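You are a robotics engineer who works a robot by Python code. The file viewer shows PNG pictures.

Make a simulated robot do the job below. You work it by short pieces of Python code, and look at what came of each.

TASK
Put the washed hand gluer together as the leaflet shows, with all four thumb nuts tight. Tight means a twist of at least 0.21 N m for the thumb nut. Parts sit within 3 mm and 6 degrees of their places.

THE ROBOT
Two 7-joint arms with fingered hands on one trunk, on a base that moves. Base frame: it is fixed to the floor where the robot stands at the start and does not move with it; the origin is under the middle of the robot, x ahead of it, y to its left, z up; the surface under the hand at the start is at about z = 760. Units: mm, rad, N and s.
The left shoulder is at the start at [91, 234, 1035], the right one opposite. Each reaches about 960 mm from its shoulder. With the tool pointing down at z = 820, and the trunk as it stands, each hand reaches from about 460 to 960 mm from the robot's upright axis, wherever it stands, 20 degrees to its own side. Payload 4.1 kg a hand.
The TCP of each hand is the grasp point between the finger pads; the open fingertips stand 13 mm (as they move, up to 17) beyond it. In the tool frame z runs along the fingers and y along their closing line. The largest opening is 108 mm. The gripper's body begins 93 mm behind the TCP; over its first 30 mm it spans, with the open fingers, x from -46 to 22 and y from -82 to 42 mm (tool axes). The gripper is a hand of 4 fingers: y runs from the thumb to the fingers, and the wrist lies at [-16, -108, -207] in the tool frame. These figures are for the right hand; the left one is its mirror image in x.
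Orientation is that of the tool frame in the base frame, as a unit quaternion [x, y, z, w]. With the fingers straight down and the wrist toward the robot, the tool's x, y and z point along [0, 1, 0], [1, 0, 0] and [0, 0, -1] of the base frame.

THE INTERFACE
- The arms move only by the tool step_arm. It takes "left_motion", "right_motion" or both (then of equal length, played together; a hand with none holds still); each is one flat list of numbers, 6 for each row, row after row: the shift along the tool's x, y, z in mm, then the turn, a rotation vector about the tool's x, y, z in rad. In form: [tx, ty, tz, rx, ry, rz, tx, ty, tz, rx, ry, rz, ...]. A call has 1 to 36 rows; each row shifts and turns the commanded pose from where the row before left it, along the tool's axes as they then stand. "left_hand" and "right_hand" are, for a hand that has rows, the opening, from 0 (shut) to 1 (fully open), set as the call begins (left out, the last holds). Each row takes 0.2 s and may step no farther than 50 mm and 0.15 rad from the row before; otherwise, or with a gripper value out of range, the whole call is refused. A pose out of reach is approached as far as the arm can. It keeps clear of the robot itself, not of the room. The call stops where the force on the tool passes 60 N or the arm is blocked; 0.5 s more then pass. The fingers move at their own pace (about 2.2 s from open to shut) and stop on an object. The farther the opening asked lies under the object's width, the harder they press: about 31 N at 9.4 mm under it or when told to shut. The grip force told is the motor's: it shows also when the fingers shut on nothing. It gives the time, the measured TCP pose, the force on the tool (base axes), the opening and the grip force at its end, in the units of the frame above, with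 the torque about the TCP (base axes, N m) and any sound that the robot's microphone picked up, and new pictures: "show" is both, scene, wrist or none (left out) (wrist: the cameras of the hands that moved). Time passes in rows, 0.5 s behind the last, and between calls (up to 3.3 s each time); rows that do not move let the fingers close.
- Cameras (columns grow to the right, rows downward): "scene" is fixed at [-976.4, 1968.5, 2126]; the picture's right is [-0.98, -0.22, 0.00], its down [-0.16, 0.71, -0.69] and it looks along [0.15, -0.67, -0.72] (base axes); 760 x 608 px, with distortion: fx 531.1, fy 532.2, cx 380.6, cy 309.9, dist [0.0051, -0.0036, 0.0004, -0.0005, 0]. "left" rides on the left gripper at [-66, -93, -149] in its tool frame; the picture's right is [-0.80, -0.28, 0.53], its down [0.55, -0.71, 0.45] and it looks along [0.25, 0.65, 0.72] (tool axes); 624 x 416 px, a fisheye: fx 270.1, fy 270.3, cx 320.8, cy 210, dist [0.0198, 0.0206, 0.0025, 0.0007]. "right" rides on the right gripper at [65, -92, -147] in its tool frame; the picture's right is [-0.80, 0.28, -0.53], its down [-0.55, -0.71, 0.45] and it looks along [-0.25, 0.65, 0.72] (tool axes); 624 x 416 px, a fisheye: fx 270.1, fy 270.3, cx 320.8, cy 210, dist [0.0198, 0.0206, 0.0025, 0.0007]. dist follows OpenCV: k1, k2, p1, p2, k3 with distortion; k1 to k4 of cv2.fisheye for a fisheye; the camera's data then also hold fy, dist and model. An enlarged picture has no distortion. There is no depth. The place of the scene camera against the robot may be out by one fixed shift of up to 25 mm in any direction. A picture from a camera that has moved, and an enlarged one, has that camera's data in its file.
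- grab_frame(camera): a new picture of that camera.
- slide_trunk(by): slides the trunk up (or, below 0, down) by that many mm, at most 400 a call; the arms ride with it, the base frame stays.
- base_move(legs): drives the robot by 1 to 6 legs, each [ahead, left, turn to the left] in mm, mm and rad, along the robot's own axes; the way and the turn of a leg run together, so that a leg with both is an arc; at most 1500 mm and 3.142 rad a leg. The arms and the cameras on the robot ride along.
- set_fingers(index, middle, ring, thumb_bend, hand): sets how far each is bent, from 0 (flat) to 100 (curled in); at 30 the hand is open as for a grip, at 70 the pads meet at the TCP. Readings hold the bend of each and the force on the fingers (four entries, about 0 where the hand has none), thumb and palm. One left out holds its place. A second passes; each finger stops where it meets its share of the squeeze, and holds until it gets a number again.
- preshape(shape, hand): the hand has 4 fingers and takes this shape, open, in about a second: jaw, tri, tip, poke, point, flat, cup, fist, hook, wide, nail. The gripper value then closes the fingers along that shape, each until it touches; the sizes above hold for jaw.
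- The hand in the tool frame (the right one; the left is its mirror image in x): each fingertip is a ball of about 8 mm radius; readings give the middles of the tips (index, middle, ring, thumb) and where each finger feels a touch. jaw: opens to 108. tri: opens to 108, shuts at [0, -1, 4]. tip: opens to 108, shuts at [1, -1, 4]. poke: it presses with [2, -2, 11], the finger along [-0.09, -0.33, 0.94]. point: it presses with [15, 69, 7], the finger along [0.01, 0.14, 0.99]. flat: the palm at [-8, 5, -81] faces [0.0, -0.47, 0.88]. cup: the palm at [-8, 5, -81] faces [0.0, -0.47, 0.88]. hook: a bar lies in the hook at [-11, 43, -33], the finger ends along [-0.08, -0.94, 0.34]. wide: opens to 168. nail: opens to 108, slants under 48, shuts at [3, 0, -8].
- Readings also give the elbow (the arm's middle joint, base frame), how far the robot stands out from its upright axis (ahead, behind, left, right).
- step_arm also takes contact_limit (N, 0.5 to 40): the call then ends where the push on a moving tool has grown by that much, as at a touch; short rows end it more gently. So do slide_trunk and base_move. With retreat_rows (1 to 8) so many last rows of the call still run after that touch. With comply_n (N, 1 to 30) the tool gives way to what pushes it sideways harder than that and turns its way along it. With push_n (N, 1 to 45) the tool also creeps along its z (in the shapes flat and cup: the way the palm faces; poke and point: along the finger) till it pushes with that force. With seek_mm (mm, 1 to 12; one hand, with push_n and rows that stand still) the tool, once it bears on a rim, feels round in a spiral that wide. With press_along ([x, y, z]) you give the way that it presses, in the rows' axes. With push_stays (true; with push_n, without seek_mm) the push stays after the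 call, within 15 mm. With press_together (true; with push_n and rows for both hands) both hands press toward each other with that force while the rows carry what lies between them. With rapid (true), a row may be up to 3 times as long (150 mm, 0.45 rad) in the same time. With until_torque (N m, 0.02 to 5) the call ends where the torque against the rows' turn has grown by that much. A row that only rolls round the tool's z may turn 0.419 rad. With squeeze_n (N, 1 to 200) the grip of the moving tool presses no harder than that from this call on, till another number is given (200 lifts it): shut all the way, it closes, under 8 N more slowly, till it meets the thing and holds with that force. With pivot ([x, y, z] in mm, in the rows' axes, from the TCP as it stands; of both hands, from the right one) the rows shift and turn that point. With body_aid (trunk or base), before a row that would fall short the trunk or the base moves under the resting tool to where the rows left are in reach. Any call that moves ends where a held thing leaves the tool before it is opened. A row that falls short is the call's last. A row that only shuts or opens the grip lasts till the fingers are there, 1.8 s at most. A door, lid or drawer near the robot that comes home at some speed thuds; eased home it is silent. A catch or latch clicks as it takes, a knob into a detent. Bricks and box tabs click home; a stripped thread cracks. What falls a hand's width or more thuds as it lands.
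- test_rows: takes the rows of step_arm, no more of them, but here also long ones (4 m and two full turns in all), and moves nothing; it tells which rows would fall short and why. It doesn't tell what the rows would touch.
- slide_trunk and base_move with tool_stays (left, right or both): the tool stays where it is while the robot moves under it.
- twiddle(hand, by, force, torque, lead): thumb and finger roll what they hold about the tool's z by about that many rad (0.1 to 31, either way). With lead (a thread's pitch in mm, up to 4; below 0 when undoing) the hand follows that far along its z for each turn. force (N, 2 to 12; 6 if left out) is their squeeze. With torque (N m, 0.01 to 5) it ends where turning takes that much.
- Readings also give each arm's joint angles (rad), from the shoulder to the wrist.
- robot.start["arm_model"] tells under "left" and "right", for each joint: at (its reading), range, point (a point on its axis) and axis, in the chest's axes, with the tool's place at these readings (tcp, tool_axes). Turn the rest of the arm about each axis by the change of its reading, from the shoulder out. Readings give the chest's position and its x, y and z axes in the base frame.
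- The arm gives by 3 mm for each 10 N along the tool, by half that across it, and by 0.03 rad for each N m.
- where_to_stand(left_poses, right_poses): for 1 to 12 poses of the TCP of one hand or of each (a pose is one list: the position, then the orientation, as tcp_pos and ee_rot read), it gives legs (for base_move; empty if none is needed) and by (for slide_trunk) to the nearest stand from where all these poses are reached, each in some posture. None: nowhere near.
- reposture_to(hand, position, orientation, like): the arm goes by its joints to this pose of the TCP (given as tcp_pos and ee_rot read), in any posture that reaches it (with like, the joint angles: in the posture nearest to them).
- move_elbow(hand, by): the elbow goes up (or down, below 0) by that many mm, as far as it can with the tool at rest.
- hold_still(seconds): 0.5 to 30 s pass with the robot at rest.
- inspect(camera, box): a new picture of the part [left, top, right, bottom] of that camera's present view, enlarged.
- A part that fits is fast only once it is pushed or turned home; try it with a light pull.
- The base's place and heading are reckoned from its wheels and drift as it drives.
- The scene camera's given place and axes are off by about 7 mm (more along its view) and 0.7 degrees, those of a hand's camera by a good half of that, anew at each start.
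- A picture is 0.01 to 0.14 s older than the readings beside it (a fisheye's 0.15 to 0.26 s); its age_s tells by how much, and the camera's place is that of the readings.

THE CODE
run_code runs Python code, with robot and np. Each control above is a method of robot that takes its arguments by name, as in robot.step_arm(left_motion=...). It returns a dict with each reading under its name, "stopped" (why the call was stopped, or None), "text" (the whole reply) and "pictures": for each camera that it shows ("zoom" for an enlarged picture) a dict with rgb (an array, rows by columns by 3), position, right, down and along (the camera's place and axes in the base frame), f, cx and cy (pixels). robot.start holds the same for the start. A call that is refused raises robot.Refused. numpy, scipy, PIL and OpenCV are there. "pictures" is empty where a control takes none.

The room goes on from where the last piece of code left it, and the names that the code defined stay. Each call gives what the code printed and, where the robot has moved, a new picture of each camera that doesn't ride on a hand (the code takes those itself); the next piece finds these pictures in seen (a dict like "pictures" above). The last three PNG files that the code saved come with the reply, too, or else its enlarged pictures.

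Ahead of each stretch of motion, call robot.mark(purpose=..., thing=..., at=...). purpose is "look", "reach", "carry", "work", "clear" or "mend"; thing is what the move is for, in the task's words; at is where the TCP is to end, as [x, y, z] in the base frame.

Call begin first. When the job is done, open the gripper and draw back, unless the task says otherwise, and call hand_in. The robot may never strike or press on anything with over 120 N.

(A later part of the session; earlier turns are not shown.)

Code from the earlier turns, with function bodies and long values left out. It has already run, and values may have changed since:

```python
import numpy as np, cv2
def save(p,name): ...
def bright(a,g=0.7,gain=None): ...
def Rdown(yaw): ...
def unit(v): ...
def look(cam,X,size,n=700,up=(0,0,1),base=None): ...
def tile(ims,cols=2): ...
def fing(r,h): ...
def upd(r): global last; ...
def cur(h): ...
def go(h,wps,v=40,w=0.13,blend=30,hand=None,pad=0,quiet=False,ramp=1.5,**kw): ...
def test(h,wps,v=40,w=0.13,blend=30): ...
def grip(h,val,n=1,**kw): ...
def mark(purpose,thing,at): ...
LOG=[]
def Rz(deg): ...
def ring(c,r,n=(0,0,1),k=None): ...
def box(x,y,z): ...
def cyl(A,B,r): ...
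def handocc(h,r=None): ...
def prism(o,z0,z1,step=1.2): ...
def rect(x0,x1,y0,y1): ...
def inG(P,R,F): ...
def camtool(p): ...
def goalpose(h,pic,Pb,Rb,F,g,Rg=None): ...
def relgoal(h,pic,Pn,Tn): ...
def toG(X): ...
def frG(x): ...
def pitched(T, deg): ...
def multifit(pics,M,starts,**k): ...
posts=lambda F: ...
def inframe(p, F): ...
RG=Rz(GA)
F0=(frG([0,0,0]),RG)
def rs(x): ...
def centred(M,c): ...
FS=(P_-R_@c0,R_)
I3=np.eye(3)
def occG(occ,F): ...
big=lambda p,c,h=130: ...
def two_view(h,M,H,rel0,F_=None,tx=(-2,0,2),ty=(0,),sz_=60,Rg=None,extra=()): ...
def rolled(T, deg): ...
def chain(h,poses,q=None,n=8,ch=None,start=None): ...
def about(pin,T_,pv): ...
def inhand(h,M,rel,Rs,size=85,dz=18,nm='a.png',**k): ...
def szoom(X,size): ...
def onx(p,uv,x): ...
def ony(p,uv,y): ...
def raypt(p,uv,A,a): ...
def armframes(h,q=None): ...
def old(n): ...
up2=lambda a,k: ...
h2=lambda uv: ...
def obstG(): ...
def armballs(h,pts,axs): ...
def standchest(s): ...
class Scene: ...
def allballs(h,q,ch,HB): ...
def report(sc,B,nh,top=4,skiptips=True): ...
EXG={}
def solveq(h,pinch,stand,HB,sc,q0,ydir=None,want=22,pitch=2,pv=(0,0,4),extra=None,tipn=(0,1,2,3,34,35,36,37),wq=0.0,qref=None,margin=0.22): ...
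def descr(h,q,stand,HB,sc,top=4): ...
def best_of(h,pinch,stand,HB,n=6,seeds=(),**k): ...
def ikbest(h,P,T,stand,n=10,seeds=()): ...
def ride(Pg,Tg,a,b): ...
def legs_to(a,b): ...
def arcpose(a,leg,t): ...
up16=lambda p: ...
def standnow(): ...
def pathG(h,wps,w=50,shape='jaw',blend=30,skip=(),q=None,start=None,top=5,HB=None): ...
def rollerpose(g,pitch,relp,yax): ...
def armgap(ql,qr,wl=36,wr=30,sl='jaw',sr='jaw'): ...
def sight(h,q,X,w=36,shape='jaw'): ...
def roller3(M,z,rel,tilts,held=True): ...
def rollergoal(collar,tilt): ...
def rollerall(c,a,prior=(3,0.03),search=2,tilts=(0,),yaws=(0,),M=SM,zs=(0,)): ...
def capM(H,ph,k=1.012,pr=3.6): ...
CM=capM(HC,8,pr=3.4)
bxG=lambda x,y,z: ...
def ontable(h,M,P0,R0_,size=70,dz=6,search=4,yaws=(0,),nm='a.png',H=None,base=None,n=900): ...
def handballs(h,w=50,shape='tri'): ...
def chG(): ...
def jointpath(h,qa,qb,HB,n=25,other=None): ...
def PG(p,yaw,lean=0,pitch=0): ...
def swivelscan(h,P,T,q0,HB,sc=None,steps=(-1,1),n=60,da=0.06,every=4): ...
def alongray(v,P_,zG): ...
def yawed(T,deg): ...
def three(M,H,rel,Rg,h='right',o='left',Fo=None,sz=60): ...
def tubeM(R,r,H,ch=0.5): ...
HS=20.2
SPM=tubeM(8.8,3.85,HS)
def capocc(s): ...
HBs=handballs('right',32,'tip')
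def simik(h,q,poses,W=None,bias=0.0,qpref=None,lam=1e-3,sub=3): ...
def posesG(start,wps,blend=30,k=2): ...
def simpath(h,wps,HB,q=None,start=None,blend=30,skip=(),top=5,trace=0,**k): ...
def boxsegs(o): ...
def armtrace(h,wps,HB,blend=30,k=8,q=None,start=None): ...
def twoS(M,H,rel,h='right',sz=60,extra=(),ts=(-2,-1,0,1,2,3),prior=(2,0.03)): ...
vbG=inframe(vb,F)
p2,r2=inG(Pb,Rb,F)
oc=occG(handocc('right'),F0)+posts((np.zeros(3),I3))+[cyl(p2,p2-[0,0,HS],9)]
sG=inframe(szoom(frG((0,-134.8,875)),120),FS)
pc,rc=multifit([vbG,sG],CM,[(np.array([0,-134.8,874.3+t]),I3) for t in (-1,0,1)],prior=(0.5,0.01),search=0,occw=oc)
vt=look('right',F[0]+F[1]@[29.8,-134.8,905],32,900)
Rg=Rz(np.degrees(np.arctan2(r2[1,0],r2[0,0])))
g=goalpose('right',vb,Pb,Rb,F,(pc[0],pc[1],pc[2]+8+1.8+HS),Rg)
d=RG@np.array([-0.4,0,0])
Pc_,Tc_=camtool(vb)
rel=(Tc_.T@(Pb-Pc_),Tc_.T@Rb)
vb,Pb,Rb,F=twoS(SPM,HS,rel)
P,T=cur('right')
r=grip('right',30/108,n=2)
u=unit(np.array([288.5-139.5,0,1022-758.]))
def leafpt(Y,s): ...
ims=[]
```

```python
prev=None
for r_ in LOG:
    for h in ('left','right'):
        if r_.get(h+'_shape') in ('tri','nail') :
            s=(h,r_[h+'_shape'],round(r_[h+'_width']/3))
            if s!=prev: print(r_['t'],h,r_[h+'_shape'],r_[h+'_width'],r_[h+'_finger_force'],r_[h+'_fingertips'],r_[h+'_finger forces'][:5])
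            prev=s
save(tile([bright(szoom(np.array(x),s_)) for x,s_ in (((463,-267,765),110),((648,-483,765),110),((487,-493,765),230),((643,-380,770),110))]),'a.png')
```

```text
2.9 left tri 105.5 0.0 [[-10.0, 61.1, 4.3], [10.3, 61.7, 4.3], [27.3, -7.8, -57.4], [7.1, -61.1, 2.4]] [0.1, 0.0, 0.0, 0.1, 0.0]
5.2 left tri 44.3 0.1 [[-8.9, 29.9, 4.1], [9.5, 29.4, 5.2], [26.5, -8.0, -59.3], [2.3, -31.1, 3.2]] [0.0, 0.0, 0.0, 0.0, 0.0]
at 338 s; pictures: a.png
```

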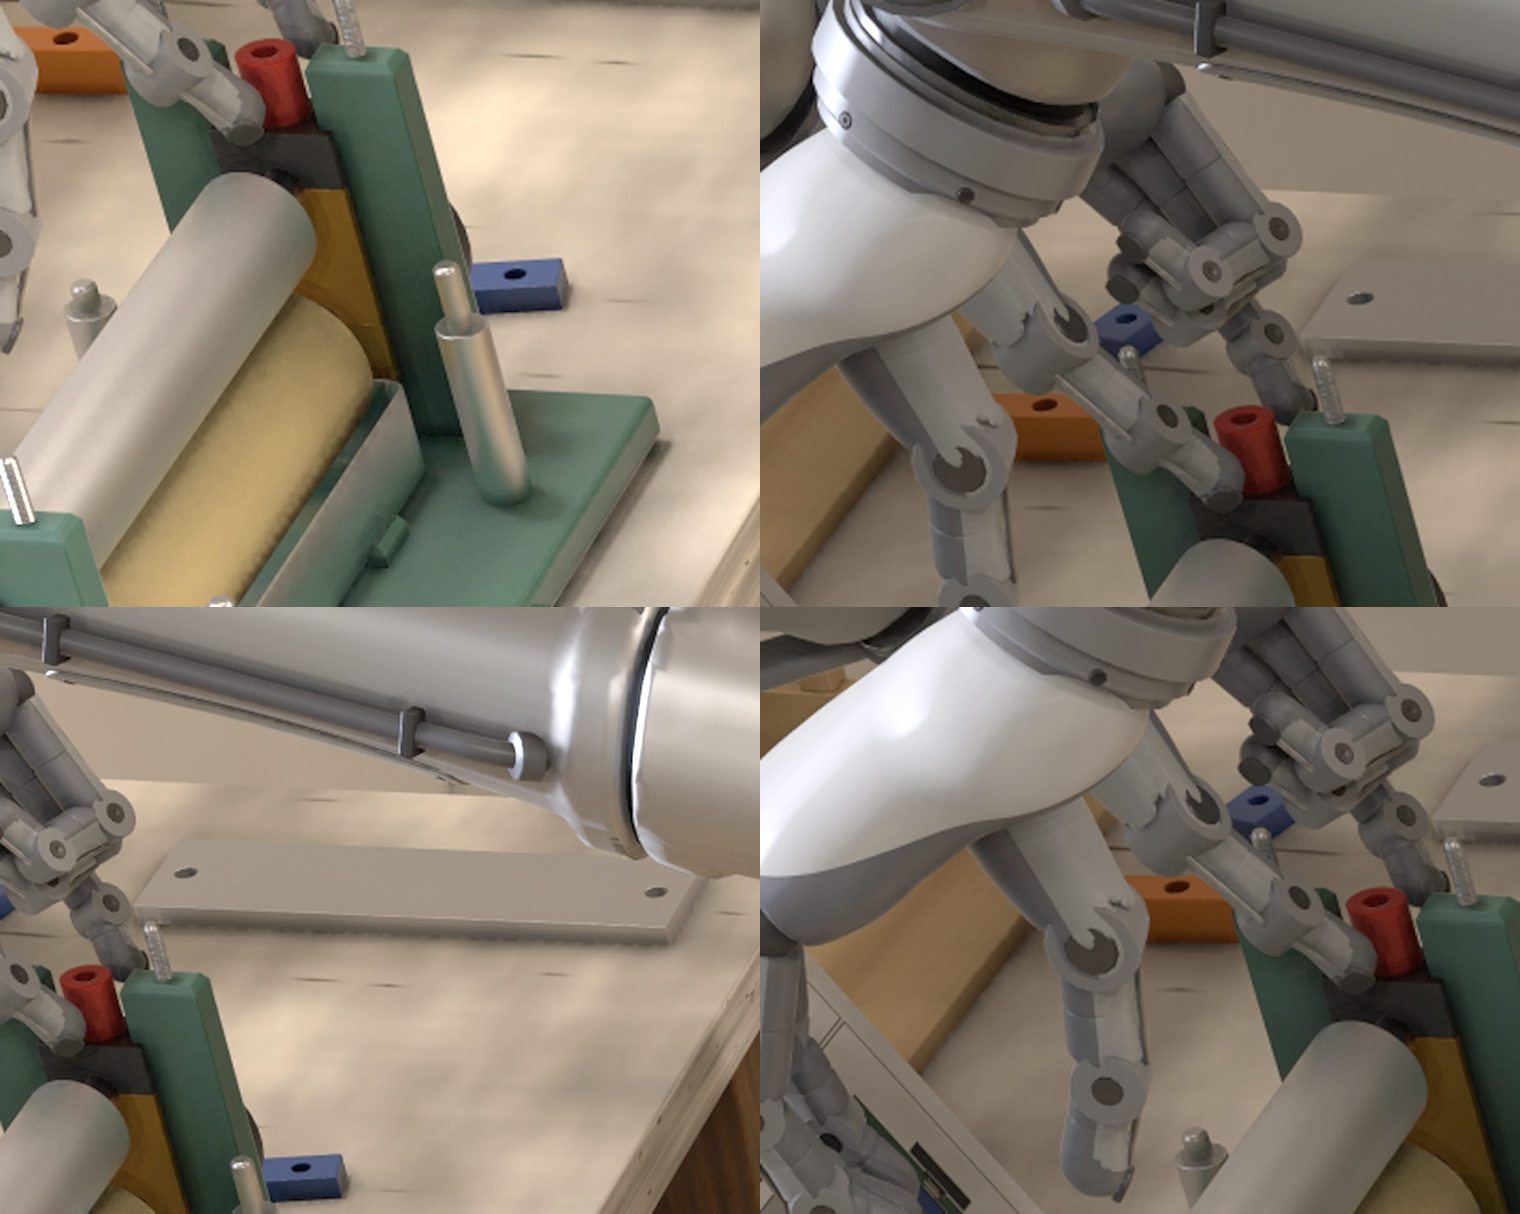

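```python
def barM(L,Wd,H,holes,r,ch=0.4):
    M=prism(rect(-L/2,L/2,-Wd/2,Wd/2),-H,0,step=1.0)
    return M
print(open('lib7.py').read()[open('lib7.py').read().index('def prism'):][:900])
B2=toG([648.5,-482.8,769.5]); print(B2)
EXG['bar2']=(B2-[0,0,4],Rz(74.4),np.array([44,9,4.])); EXG['orangeR']=(toG([643.5,-379.7,769]),Rz(3),np.array([22,8,7.5]))
EXG['plateR']=(toG([487.3,-493.3,765]),Rz(-0.3),np.array([106.5,28,4]))
HB3=handballs('right',36,'tri')
P,T=cur('right')
w=[(P+[0,0,45],T),PG((70,-290,930),-65,12),PG((160,-455,850),-18,0)]
q=simpath('right',w,HBs,blend=[20,60],top=4)
simpath('right',[PG((B2[0],B2[1],800),-15.6),PG((B2[0],B2[1],769),-15.6)],HB3,q=q,start=w[-1],top=5,skip=('table','bar2'))
test('right',w+[PG((B2[0],B2[1],769),-15.6)])
```

```text
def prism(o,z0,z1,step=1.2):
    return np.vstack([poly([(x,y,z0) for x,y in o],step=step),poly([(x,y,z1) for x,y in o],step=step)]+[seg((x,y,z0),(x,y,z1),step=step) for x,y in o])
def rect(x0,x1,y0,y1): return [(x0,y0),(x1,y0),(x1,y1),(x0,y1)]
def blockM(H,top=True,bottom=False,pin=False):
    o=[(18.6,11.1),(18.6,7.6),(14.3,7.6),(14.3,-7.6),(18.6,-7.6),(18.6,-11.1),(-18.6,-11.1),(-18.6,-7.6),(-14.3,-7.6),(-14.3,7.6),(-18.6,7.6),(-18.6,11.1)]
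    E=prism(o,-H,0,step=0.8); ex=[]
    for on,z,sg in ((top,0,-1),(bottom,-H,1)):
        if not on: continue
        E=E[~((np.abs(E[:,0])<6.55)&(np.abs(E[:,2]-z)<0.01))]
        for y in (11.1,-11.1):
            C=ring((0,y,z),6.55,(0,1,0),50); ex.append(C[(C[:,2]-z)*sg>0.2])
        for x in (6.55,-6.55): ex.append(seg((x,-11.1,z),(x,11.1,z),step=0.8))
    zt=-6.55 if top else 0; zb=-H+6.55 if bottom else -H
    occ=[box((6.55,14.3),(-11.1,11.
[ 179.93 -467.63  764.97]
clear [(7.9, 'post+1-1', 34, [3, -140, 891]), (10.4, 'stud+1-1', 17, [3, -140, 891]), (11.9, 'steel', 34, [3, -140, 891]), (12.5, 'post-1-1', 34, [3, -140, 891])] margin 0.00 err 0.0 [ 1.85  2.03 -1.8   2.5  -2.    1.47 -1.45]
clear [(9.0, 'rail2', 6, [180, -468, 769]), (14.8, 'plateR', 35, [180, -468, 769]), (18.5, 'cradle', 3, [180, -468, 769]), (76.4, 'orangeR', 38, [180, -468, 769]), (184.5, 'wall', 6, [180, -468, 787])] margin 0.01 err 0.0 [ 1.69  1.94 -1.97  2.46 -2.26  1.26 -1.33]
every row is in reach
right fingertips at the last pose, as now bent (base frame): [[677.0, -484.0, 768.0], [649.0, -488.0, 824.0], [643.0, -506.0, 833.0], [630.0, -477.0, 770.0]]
at 338 s; pictures: scene
```

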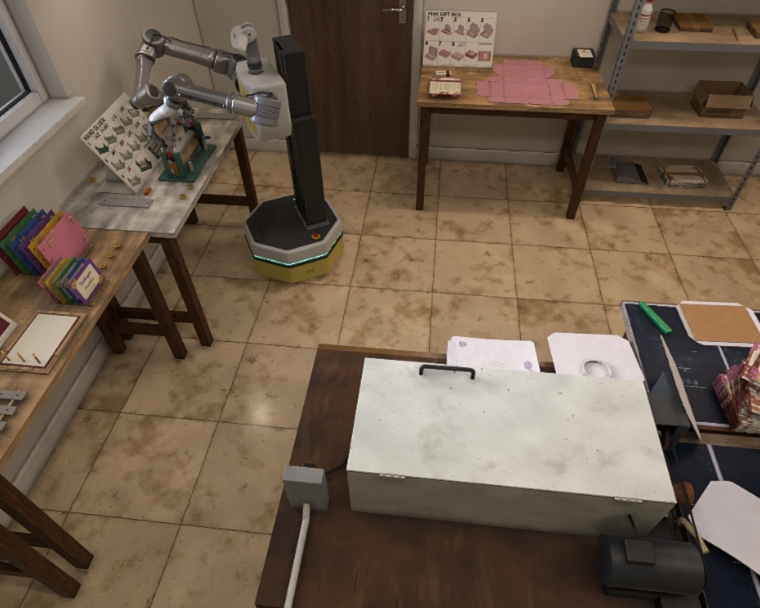

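```python
w=[(P+[0,0,45],T),PG((85,-280,930),-82,12),PG((175,-415,875),-48,0),PG((183,-468,826),-15.6,0)]
q=simpath('right',w,HBs,blend=[20,60,40],top=4)
print(report(Scene(),allballs('right',q,chG(),handballs('right',108,'tri'))[2],59,3))
mark('reach','blue bar',frG((B2[0],B2[1],769)))
r=go('right',w,w=0.14,blend=[20,60,40]); fing(r,'right')
r=upd(robot.preshape(shape='tri',hand='right'))
def slabM(L,Wd,H,holes,r,step=1.0):
    E=[prism(rect(-L/2,L/2,-Wd/2,Wd/2),-H,0,step=step)]+[ring((x,0,0),r,k=24) for x in holes]
    return dict(e=np.vstack(E),occ=[box((-L/2,L/2),(-Wd/2,Wd/2),(-H,0))],sil=[],step=step)
BM=slabM(88,18,8,(-29.8,29.8),3.6)
v,Pq,Rq=ontable('right',BM,frG(B2),RG@Rz(74.4),size=120,dz=3,search=5,yaws=(-3,0,3),n=1100)
```

```text
clear [(7.9, 'post+1-1', 34, [3, -140, 891]), (9.9, 'stud+1-1', 34, [19, -167, 935]), (11.9, 'steel', 34, [3, -140, 891]), (12.5, 'post-1-1', 34, [3, -140, 891])] margin 0.07 err 0.0 [ 1.85  2.05 -1.92  2.44 -2.08  1.35 -1.53]
[(19.7, 'rail2', 0), (48.5, 'plateR', 32), (50.4, 'cradle', 0)]
t 341.5 right P [ 653.7 -480.3  829.8] yaw -9.12 z-axis [-0.003, -0.005, -1.0] w 28.4 grip 0.1 F [-0.1, -0.3, -0.2] M [0.04, -0.02, 0.01] | stopped: None
   > right joints allow a turn about the tool's z of: [5.236, -0.873]
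   rows 15 err [ 2.16  2.56 -0.73] [-5.4  3.3  6. ]
   tips [[-0.2, 22.5, 5.0], [-10.4, -3.5, -51.1], [-26.6, -7.5, -60.6], [-1.2, -24.0, 2.7]] ff [0.1, 0.1, 0.0, 0.0, 0.0, 0.0] bend [58.0, 93.0, 95.0, 59.0] q [1.972, 2.042, -2.035, 2.438, -2.094, 1.37, -1.532]
best inliers 250/274
found [ 651.17 -485.55  768.02] G [ 182.3 -470.7  763.5] shift [ 2.67 -2.75 -1.48] yaw 80.65 in tool [-5.43 -1.65 61.9 ] pic-read [-1.   0.2  0.2]
at 342 s; pictures: scene, a.png
```

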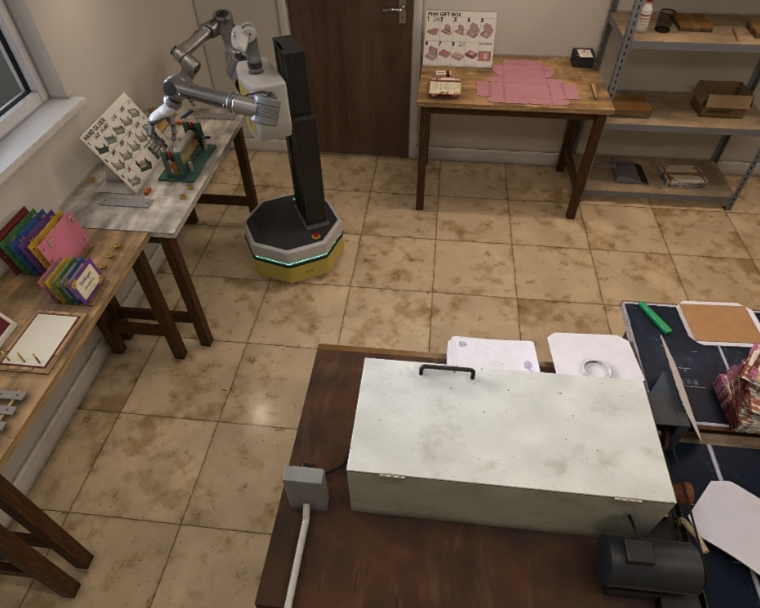

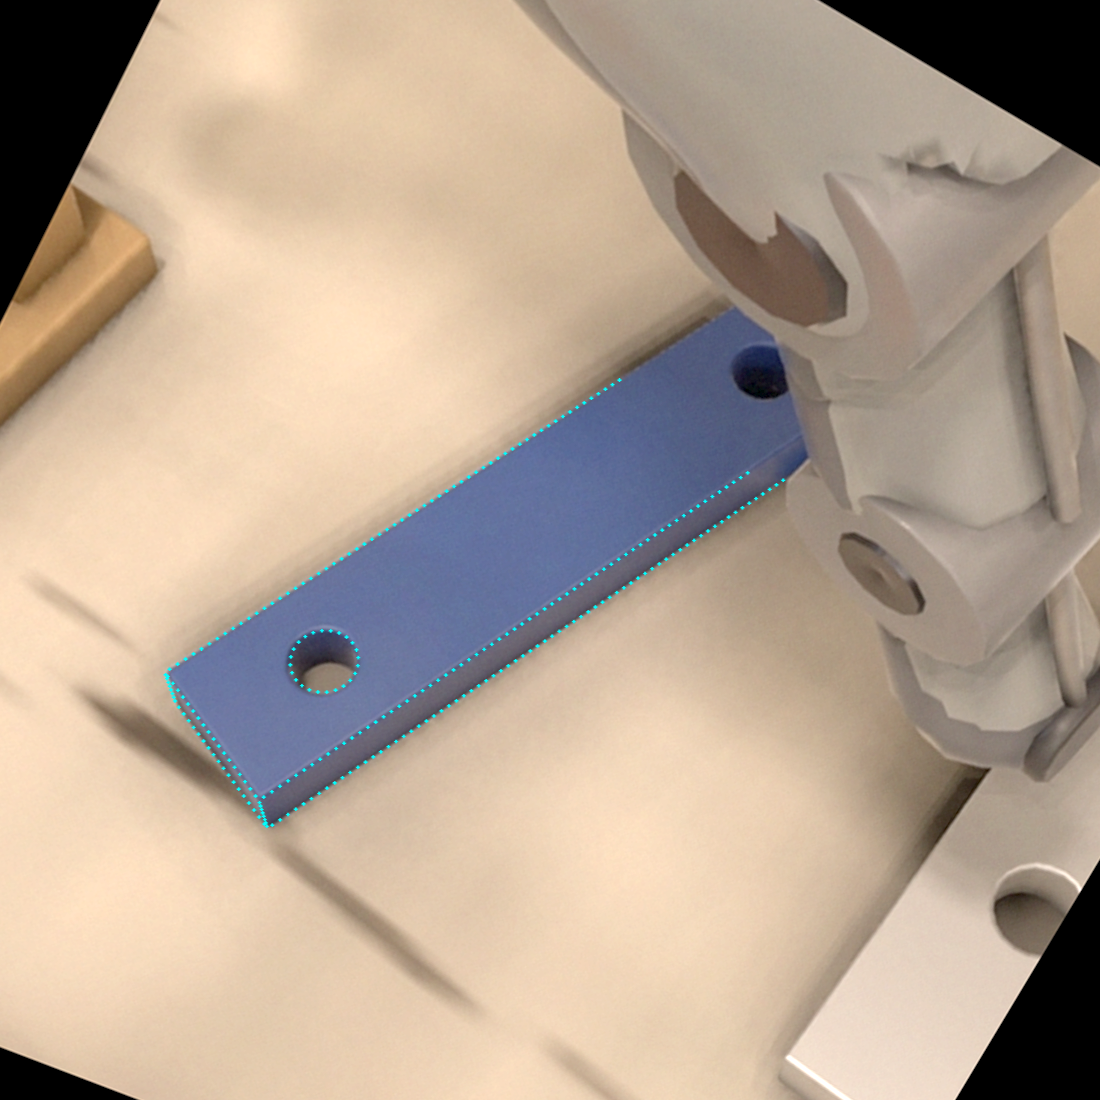

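```python
by=np.degrees(np.arctan2(Rq[1,0],Rq[0,0])); Tg=pitched(Rdown(by-90),1.3); Pq2=alongray(v,Pq,764.3)
g=relgoal('right',v,Pq2+[0,0,4]-Tg@[0,0,0],Tg)
r=go('right',[(g[0]+[0,0,28],g[1]),(g[0]+[0,0,7],g[1])],v=8,blend=10,hand=36/108,pad=1); fing(r,'right')
v,Pq,Rq=ontable('right',BM,Pq2,Rq,size=110,dz=3,search=4,n=1000)
```

```text
t 344.5 right P [ 650.8 -485.7  780.2] yaw -9.21 z-axis [0.018, -0.0, -1.0] w 35.4 grip 0.1 F [0.8, 0.1, 1.1] M [-0.05, -0.01, 0.0] | stopped: None
   > right joints allow a turn about the tool's z of: [5.061, -0.873]
   rows 9 err [-0.81 -0.18  0.54] [ 4.4  0.6 -0.3]
   tips [[9.0, 24.8, 4.7], [-9.7, 24.8, 3.7], [-26.8, -7.6, -59.2], [-1.7, -25.5, 2.5]] ff [0.0, 0.0, 0.0, 0.0, 0.1, 0.0] bend [57.0, 57.0, 95.0, 57.0] q [1.857, 1.977, -2.117, 2.466, -2.278, 1.281, -1.36]
best inliers 208/221
found [ 651.24 -487.59  768.06] G [ 182.1 -472.7  763.5] shift [ 0.38 -2.36 -0.78] yaw 80.60 in tool [-1.04 -0.15 12.97] pic-read [ 0.5 -0.9  0.8]
at 345 s; pictures: scene, a.png
```

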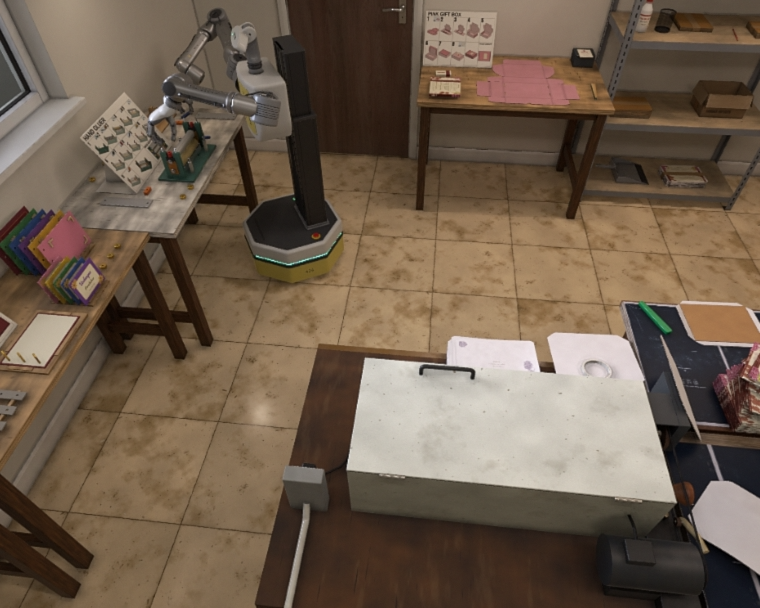

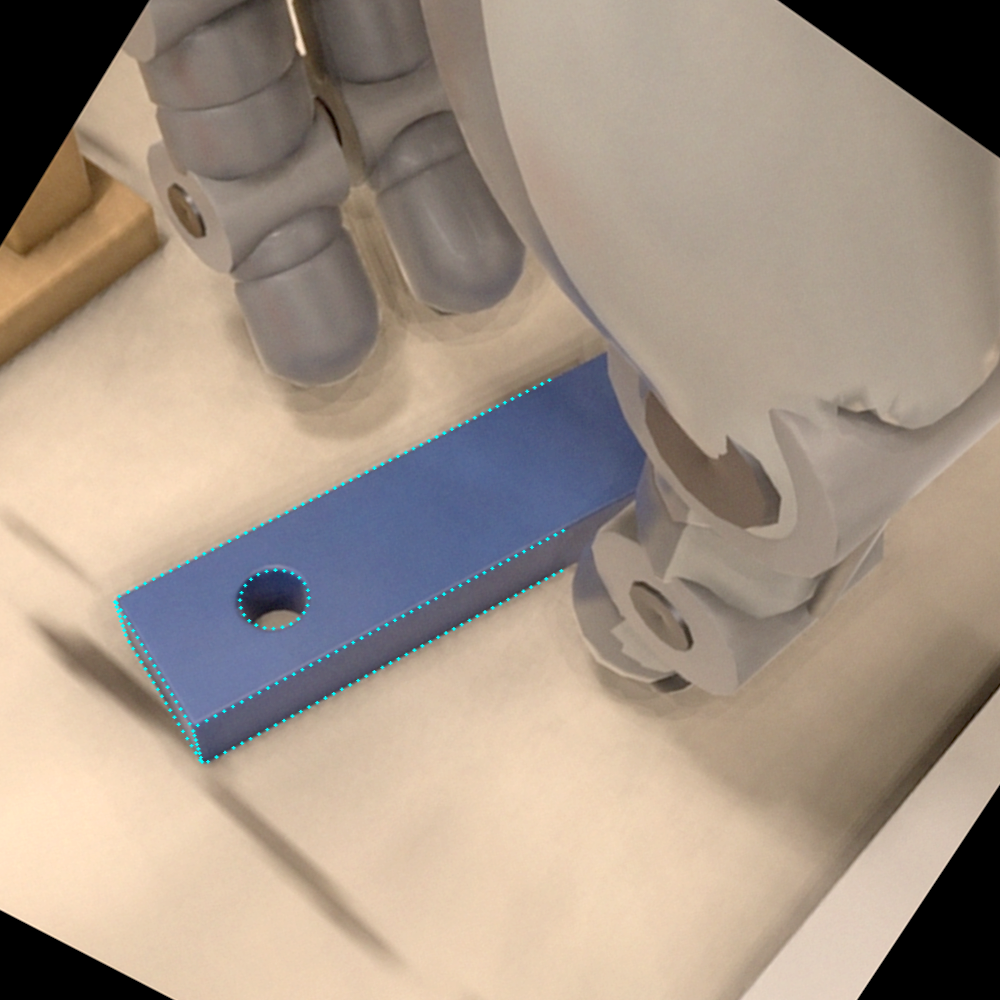

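```python
P,T=cur('right')
r=go('right',[(P+T@[-0.7,0,0]-[0,0,13],T)],v=2.5,ramp=1,contact_limit=2.5,pad=1); fing(r,'right')
v,Pq,Rq=ontable('right',BM,Pq,Rq,size=110,dz=3,search=3,n=1000)
```

```text
t 346.1 right P [ 652.4 -487.4  773.8] yaw -9.21 z-axis [0.017, 0.001, -1.0] w 36.1 grip 0.0 F [-0.5, 0.2, 0.1] M [0.02, 0.01, 0.01] | stopped: stopped in row 5 (right hand): the force on the tool changed by as much as was asked; the commanded pose now lies on the row's line, as far along as the tool got
   > right joints allow a turn about the tool's z of: [5.061, -0.873]
   > stopped in row 5 (right hand): the force on the tool changed by as much as was asked; the commanded pose now lies on the row's line, as far along as the tool got
   rows 8 err [ 1.71 -1.01  6.6 ] [1.5 1.3 0. ]
   tips [[9.0, 24.8, 4.7], [-9.8, 25.6, 4.2], [-26.8, -7.6, -59.2], [-1.7, -25.5, 2.5]] ff [0.1, 0.0, 0.0, 0.0, 0.2, 0.0] bend [57.0, 57.0, 95.0, 57.0] q [1.838, 1.967, -2.124, 2.461, -2.297, 1.265, -1.344]
best inliers 213/228
found [ 650.65 -484.92  767.95] G [ 181.8 -470.   763.4] shift [-0.59  2.67 -0.11] yaw 80.65 in tool [ 0.44 -0.74  6.5 ] pic-read [-1.2  1.9  0.7]
at 346 s; pictures: scene, a.png
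```

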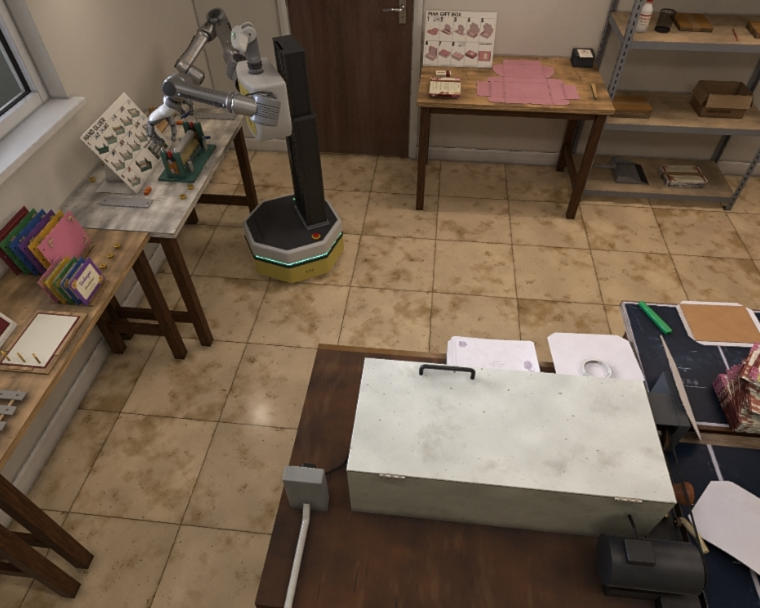

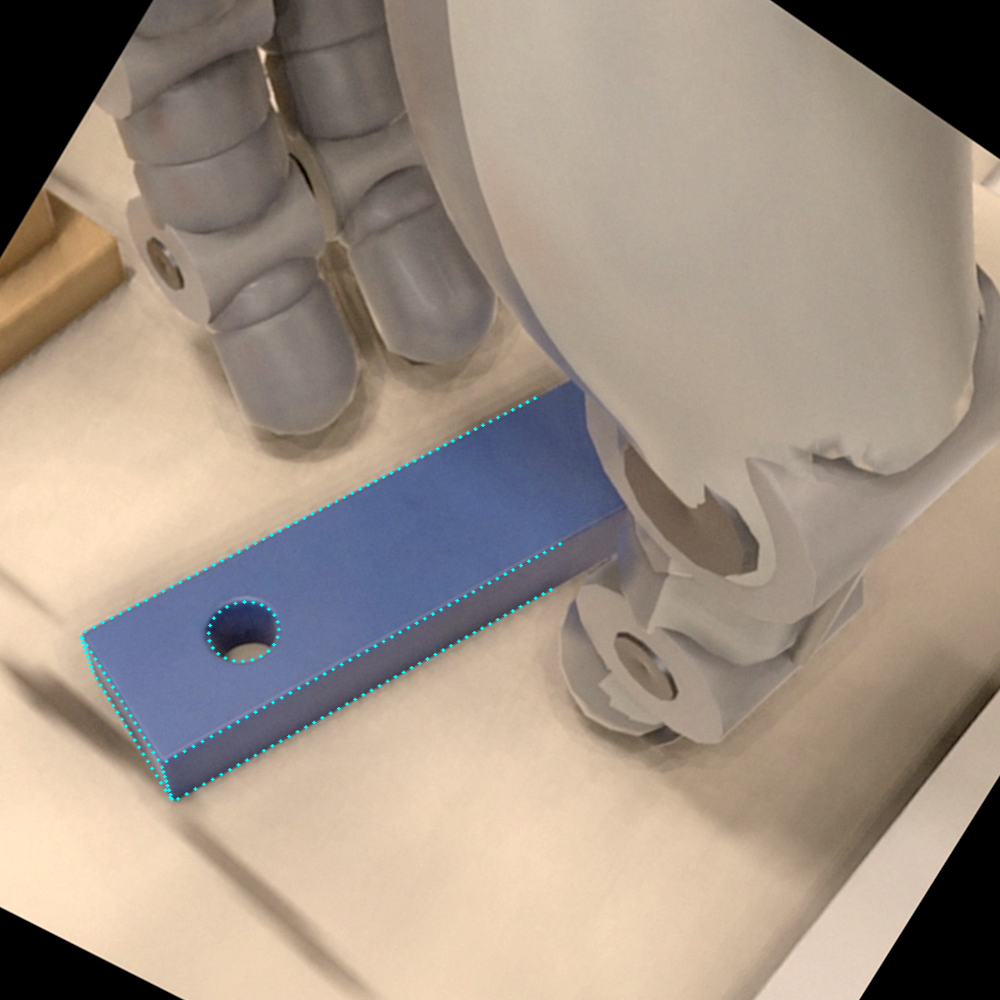

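```python
r=grip('right',0.04,n=7,squeeze_n=10,push_n=2); print(r['right_touch'])
v,Pt,Rt,rel=inhand('right',BM,(0.4,-0.3,5.5),[Rq],size=110,dz=3)
print(np.round(Rt[:,2],3),toG(Pt))
```

```text
t 349.2 right P [ 652.  -487.5  773.6] yaw -9.28 z-axis [0.02, -0.002, -1.0] w 18.1 grip 10.0 F [1.0, 0.2, 2.2] M [-0.01, 0.0, 0.03] | stopped: None
   > right joints allow a turn about the tool's z of: [5.061, -0.873]
   tips [[9.1, 15.0, 4.1], [-9.3, 15.2, 4.3], [-26.6, -4.1, -70.4], [0.1, -14.5, 2.5]] ff [4.4, 3.9, 0.0, 0.0, 7.1, 0.0] bend [65.0, 65.0, 100.0, 63.0] q [1.836, 1.965, -2.124, 2.463, -2.3, 1.267, -1.34]
[[9.1, 9.5, 5.7], [-10.4, 8.5, 4.8], None, [-0.6, -9.0, 4.2]]
best inliers 187/206
in tool [0.86 0.1  5.06] rot vs first [ 1.52 -0.07 -0.85]
[ 0.03 -0.01  1.  ] [ 182.43 -469.92  764.82]
at 349 s; pictures: scene, a.png
```

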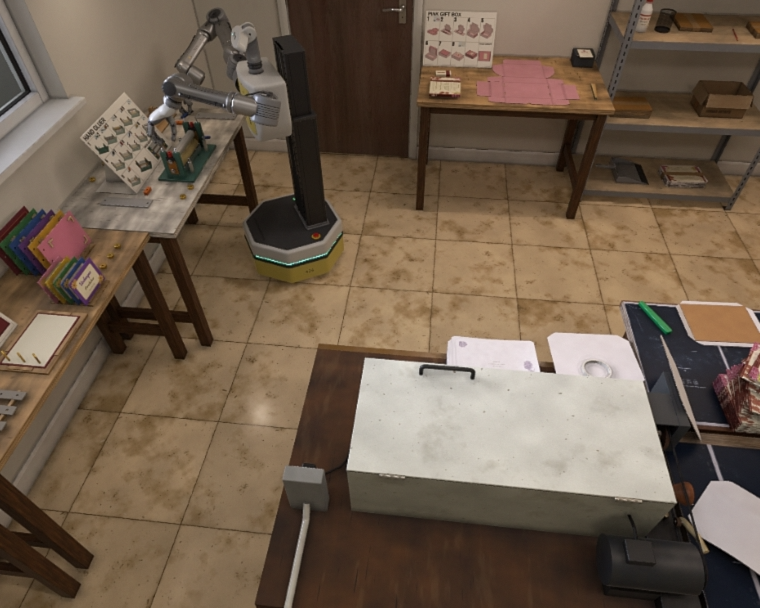

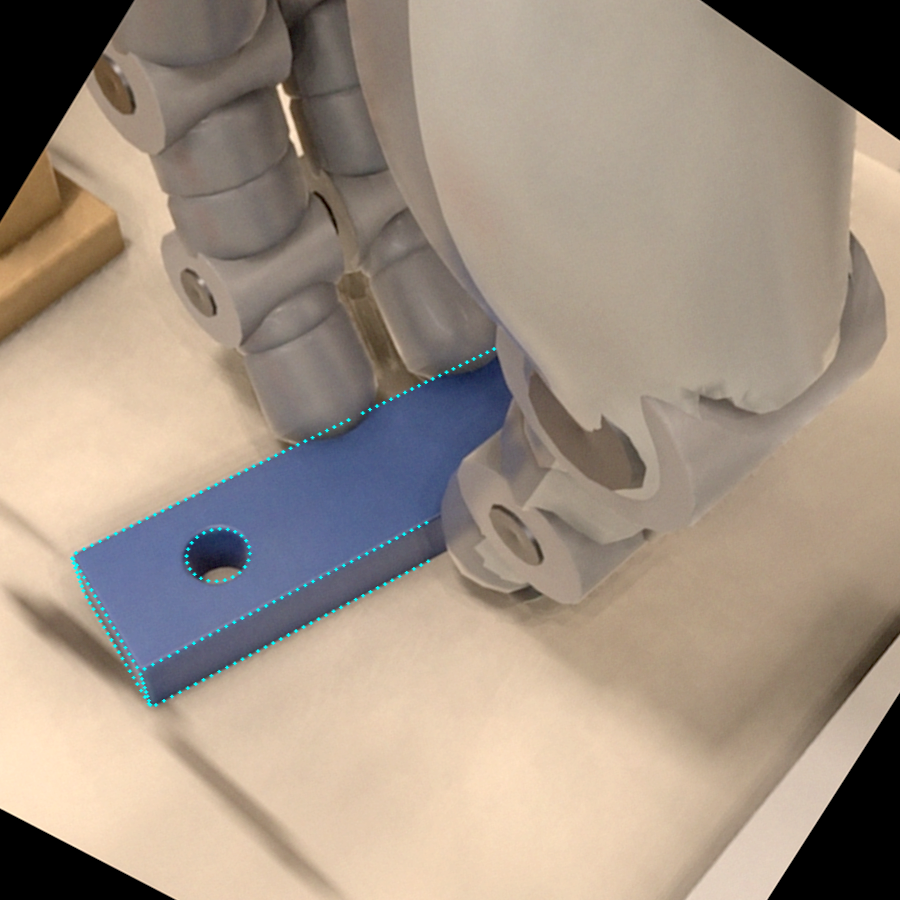

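```python
P,T=cur('right'); mark('carry','blue bar',frG((0,134.8,907)))
r=go('right',[(P+[0,0,16],T)],v=8,ramp=1,pad=1); fing(r,'right'); print(r['right_touch'])
v,Pt,Rt,rel=inhand('right',BM,rel[0],[Rt],size=110,dz=3)
print(np.round(Rt[:,2],3),toG(Pt))
```

```text
t 350.6 right P [ 652.3 -486.8  786.3] yaw -9.28 z-axis [0.018, -0.003, -1.0] w 6.3 grip 7.1 F [-0.8, 0.5, -0.5] M [0.01, -0.01, -0.01] | stopped: stopped in row 5 (right hand): the held thing left the tool; the commanded pose is now the measured one
   > right joints allow a turn about the tool's z of: [5.061, -0.873]
   > stopped in row 5 (right hand): the held thing left the tool; the commanded pose is now the measured one
   rows 5 err [ 0.3  0.7 -3.3] [-1.3  1.5 -0. ]
   tips [[9.1, 10.8, 3.9], [-9.9, 10.1, 3.6], [-27.2, -8.6, -60.3], [1.0, -10.6, 3.3]] ff [0.0, 0.1, 0.0, 0.1, 0.0, 0.1] bend [67.0, 69.0, 95.0, 68.0] q [1.85, 1.995, -2.086, 2.466, -2.255, 1.286, -1.389]
Traceback (most recent call last):
  File "code241", line 2, in <module>
    r=go('right',[(P+[0,0,16],T)],v=8,ramp=1,pad=1); fing(r,'right'); print(r['right_touch'])
                                                                            ~^^^^^^^^^^^^^^^
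KeyError: 'right_touch'
at 351 s; pictures: scene
```

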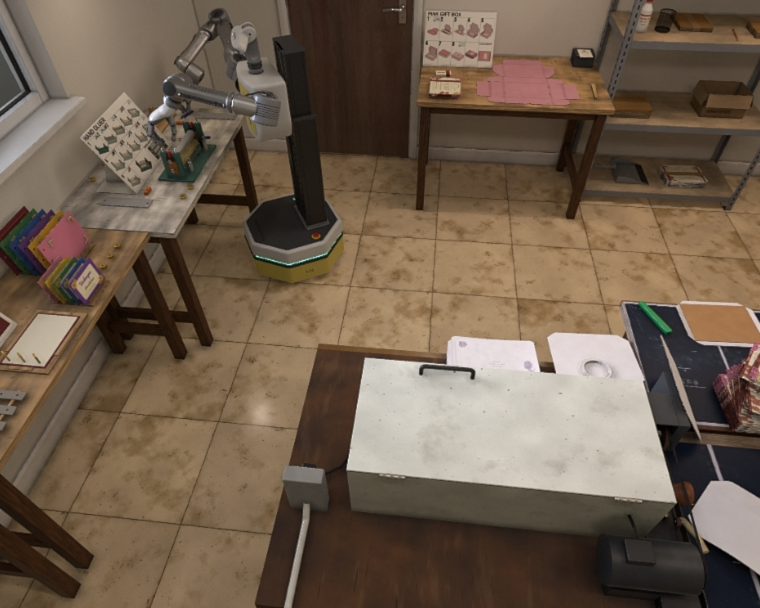

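```python
v,Pq,Rq=ontable('right',BM,Pq,Rq,size=120,dz=3,search=5,n=1000,yaws=(-4,0,4))
z=szoom(Pq,100); save(bright(z),'b.png')
for r_ in LOG[-6:]: print(r_['t'],r_['right_width'],r_['right_finger_force'],r_['right_wrist_force'])
```

```text
best inliers 182/202
found [ 651.16 -486.03  767.91] G [ 182.2 -471.1  763.4] shift [ 0.51 -1.11 -0.04] yaw 79.72 in tool [ 0.09 -1.03 19.74] pic-read [-0.6  0.5  1.4]
341.5 28.4 0.1 [-0.1, -0.3, -0.2]
342.4 101.6 0.0 [-0.2, -0.6, 0.0]
344.5 35.4 0.1 [0.8, 0.1, 1.1]
346.1 36.1 0.0 [-0.5, 0.2, 0.1]
349.2 18.1 10.0 [1.0, 0.2, 2.2]
350.6 6.3 7.1 [-0.8, 0.5, -0.5]
at 351 s; pictures: a.png, b.png
```

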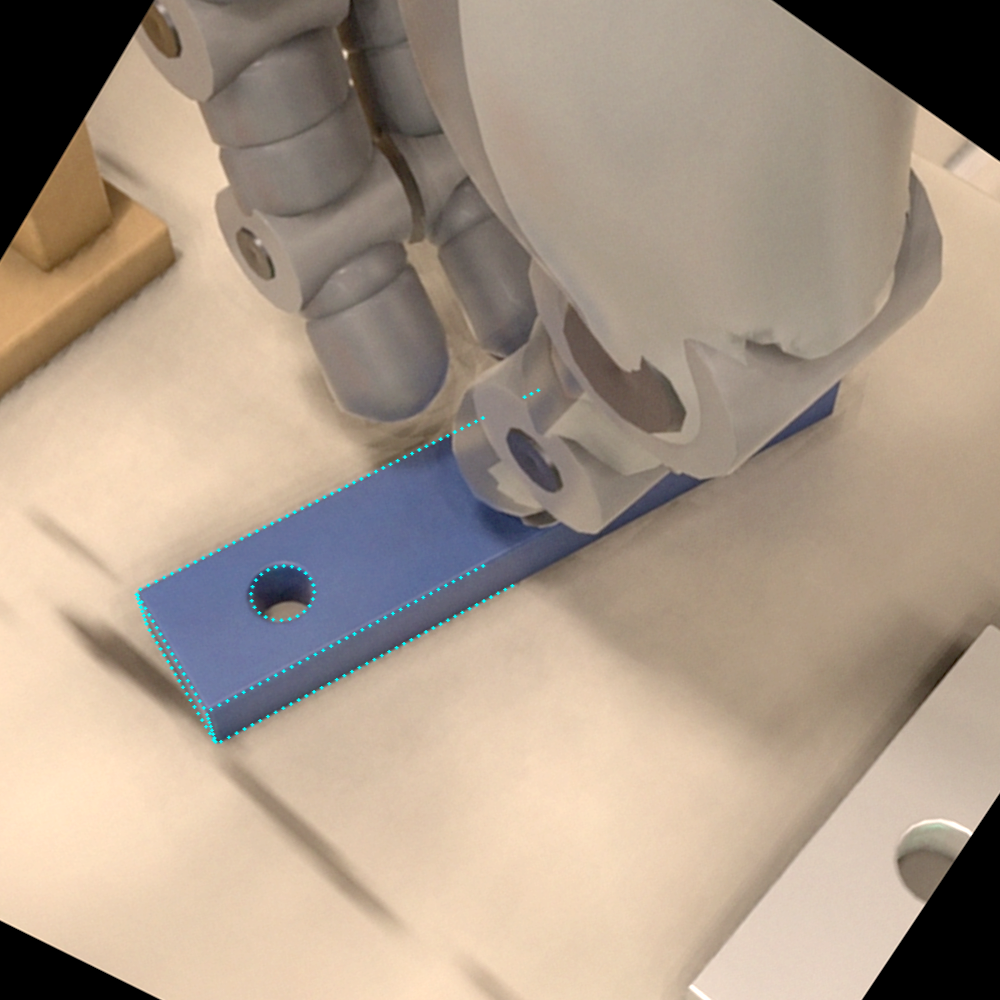

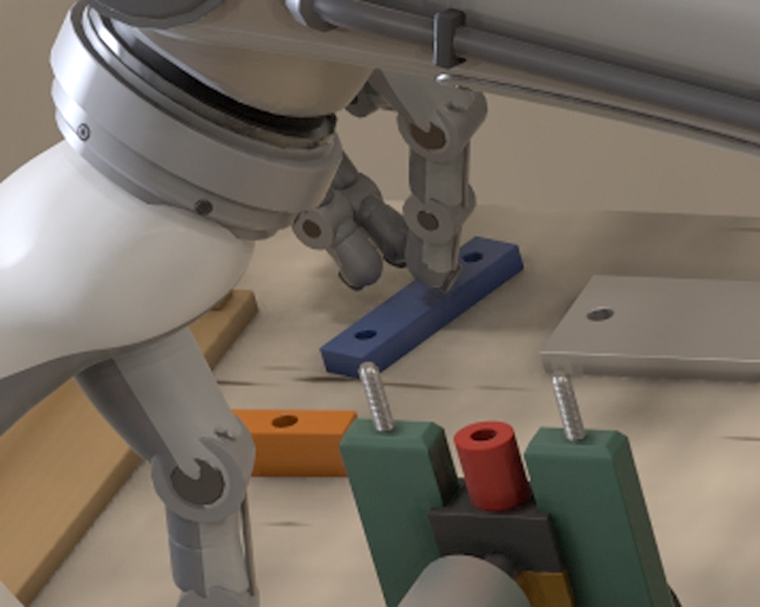

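```python
P,T=cur('right'); mark('mend','blue bar',Pq)
by=np.degrees(np.arctan2(Rq[1,0],Rq[0,0])); Tg=Rdown(by-90)
r=go('right',[(P+[0,0,9],Tg)],v=9,ramp=1)
r=upd(robot.preshape(shape='nail',hand='right')); fing(r,'right')
P,T=cur('right')
r=go('right',[(P-[0,0,8],Tg)],v=1.2,ramp=1,hand=29/108,pad=1); fing(r,'right')
v,Pq,Rq=ontable('right',BM,Pq,Rq,size=110,dz=-6,search=3,n=1000)
z=szoom(Pq,100); save(big(bright(z),(380,300),150),'b.png')
```

```text
t 351.7 right P [ 653.3 -486.4  795.2] yaw -10.02 z-axis [0.003, 0.005, -1.0] w 4.9 grip 0.0 F [0.2, -0.1, -0.2] M [0.0, -0.01, 0.02] | stopped: None
   > right joints allow a turn about the tool's z of: [5.061, -0.873]
   rows 3 err [ 1.   0.4 -0.1] [ 5.4 -3.3  4.5]
   tips [[2.0, 60.8, 3.6], [-10.3, -3.4, -49.4], [-27.2, -8.6, -60.3], [-8.3, -59.8, 1.9]] ff [0.0, 0.1, 0.1, 0.0, 0.0, 0.0] bend [31.0, 93.0, 95.0, 31.0] q [1.864, 2.014, -2.061, 2.45, -2.203, 1.299, -1.426]
t 356.3 right P [ 652.8 -486.7  787.5] yaw -10.50 z-axis [0.001, -0.004, -1.0] w 30.1 grip 0.0 F [1.0, -0.3, 0.9] M [-0.02, 0.0, 0.01] | stopped: None
   > right joints allow a turn about the tool's z of: [5.061, -0.873]
   rows 9 err [-0.4 -0.3  0.3] [-4.4 -1.  -3.9]
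   tips [[1.6, 22.0, -7.8], [-10.3, -3.4, -49.4], [-27.2, -8.6, -60.3], [0.1, -23.5, -8.9]] ff [0.1, 0.0, 0.0, 0.1, 0.1, 0.0] bend [68.0, 93.0, 95.0, 29.0] q [1.845, 1.983, -2.073, 2.452, -2.227, 1.3, -1.381]
best inliers 191/214
found [ 650.71 -486.64  767.24] G [ 181.7 -471.7  762.7] shift [-0.45 -0.61 -0.67] yaw 79.82 in tool [ 0.46 -1.01 20.6 ] pic-read [-1.3 -0.5  0.3]
at 356 s; pictures: scene, a.png, b.png
```

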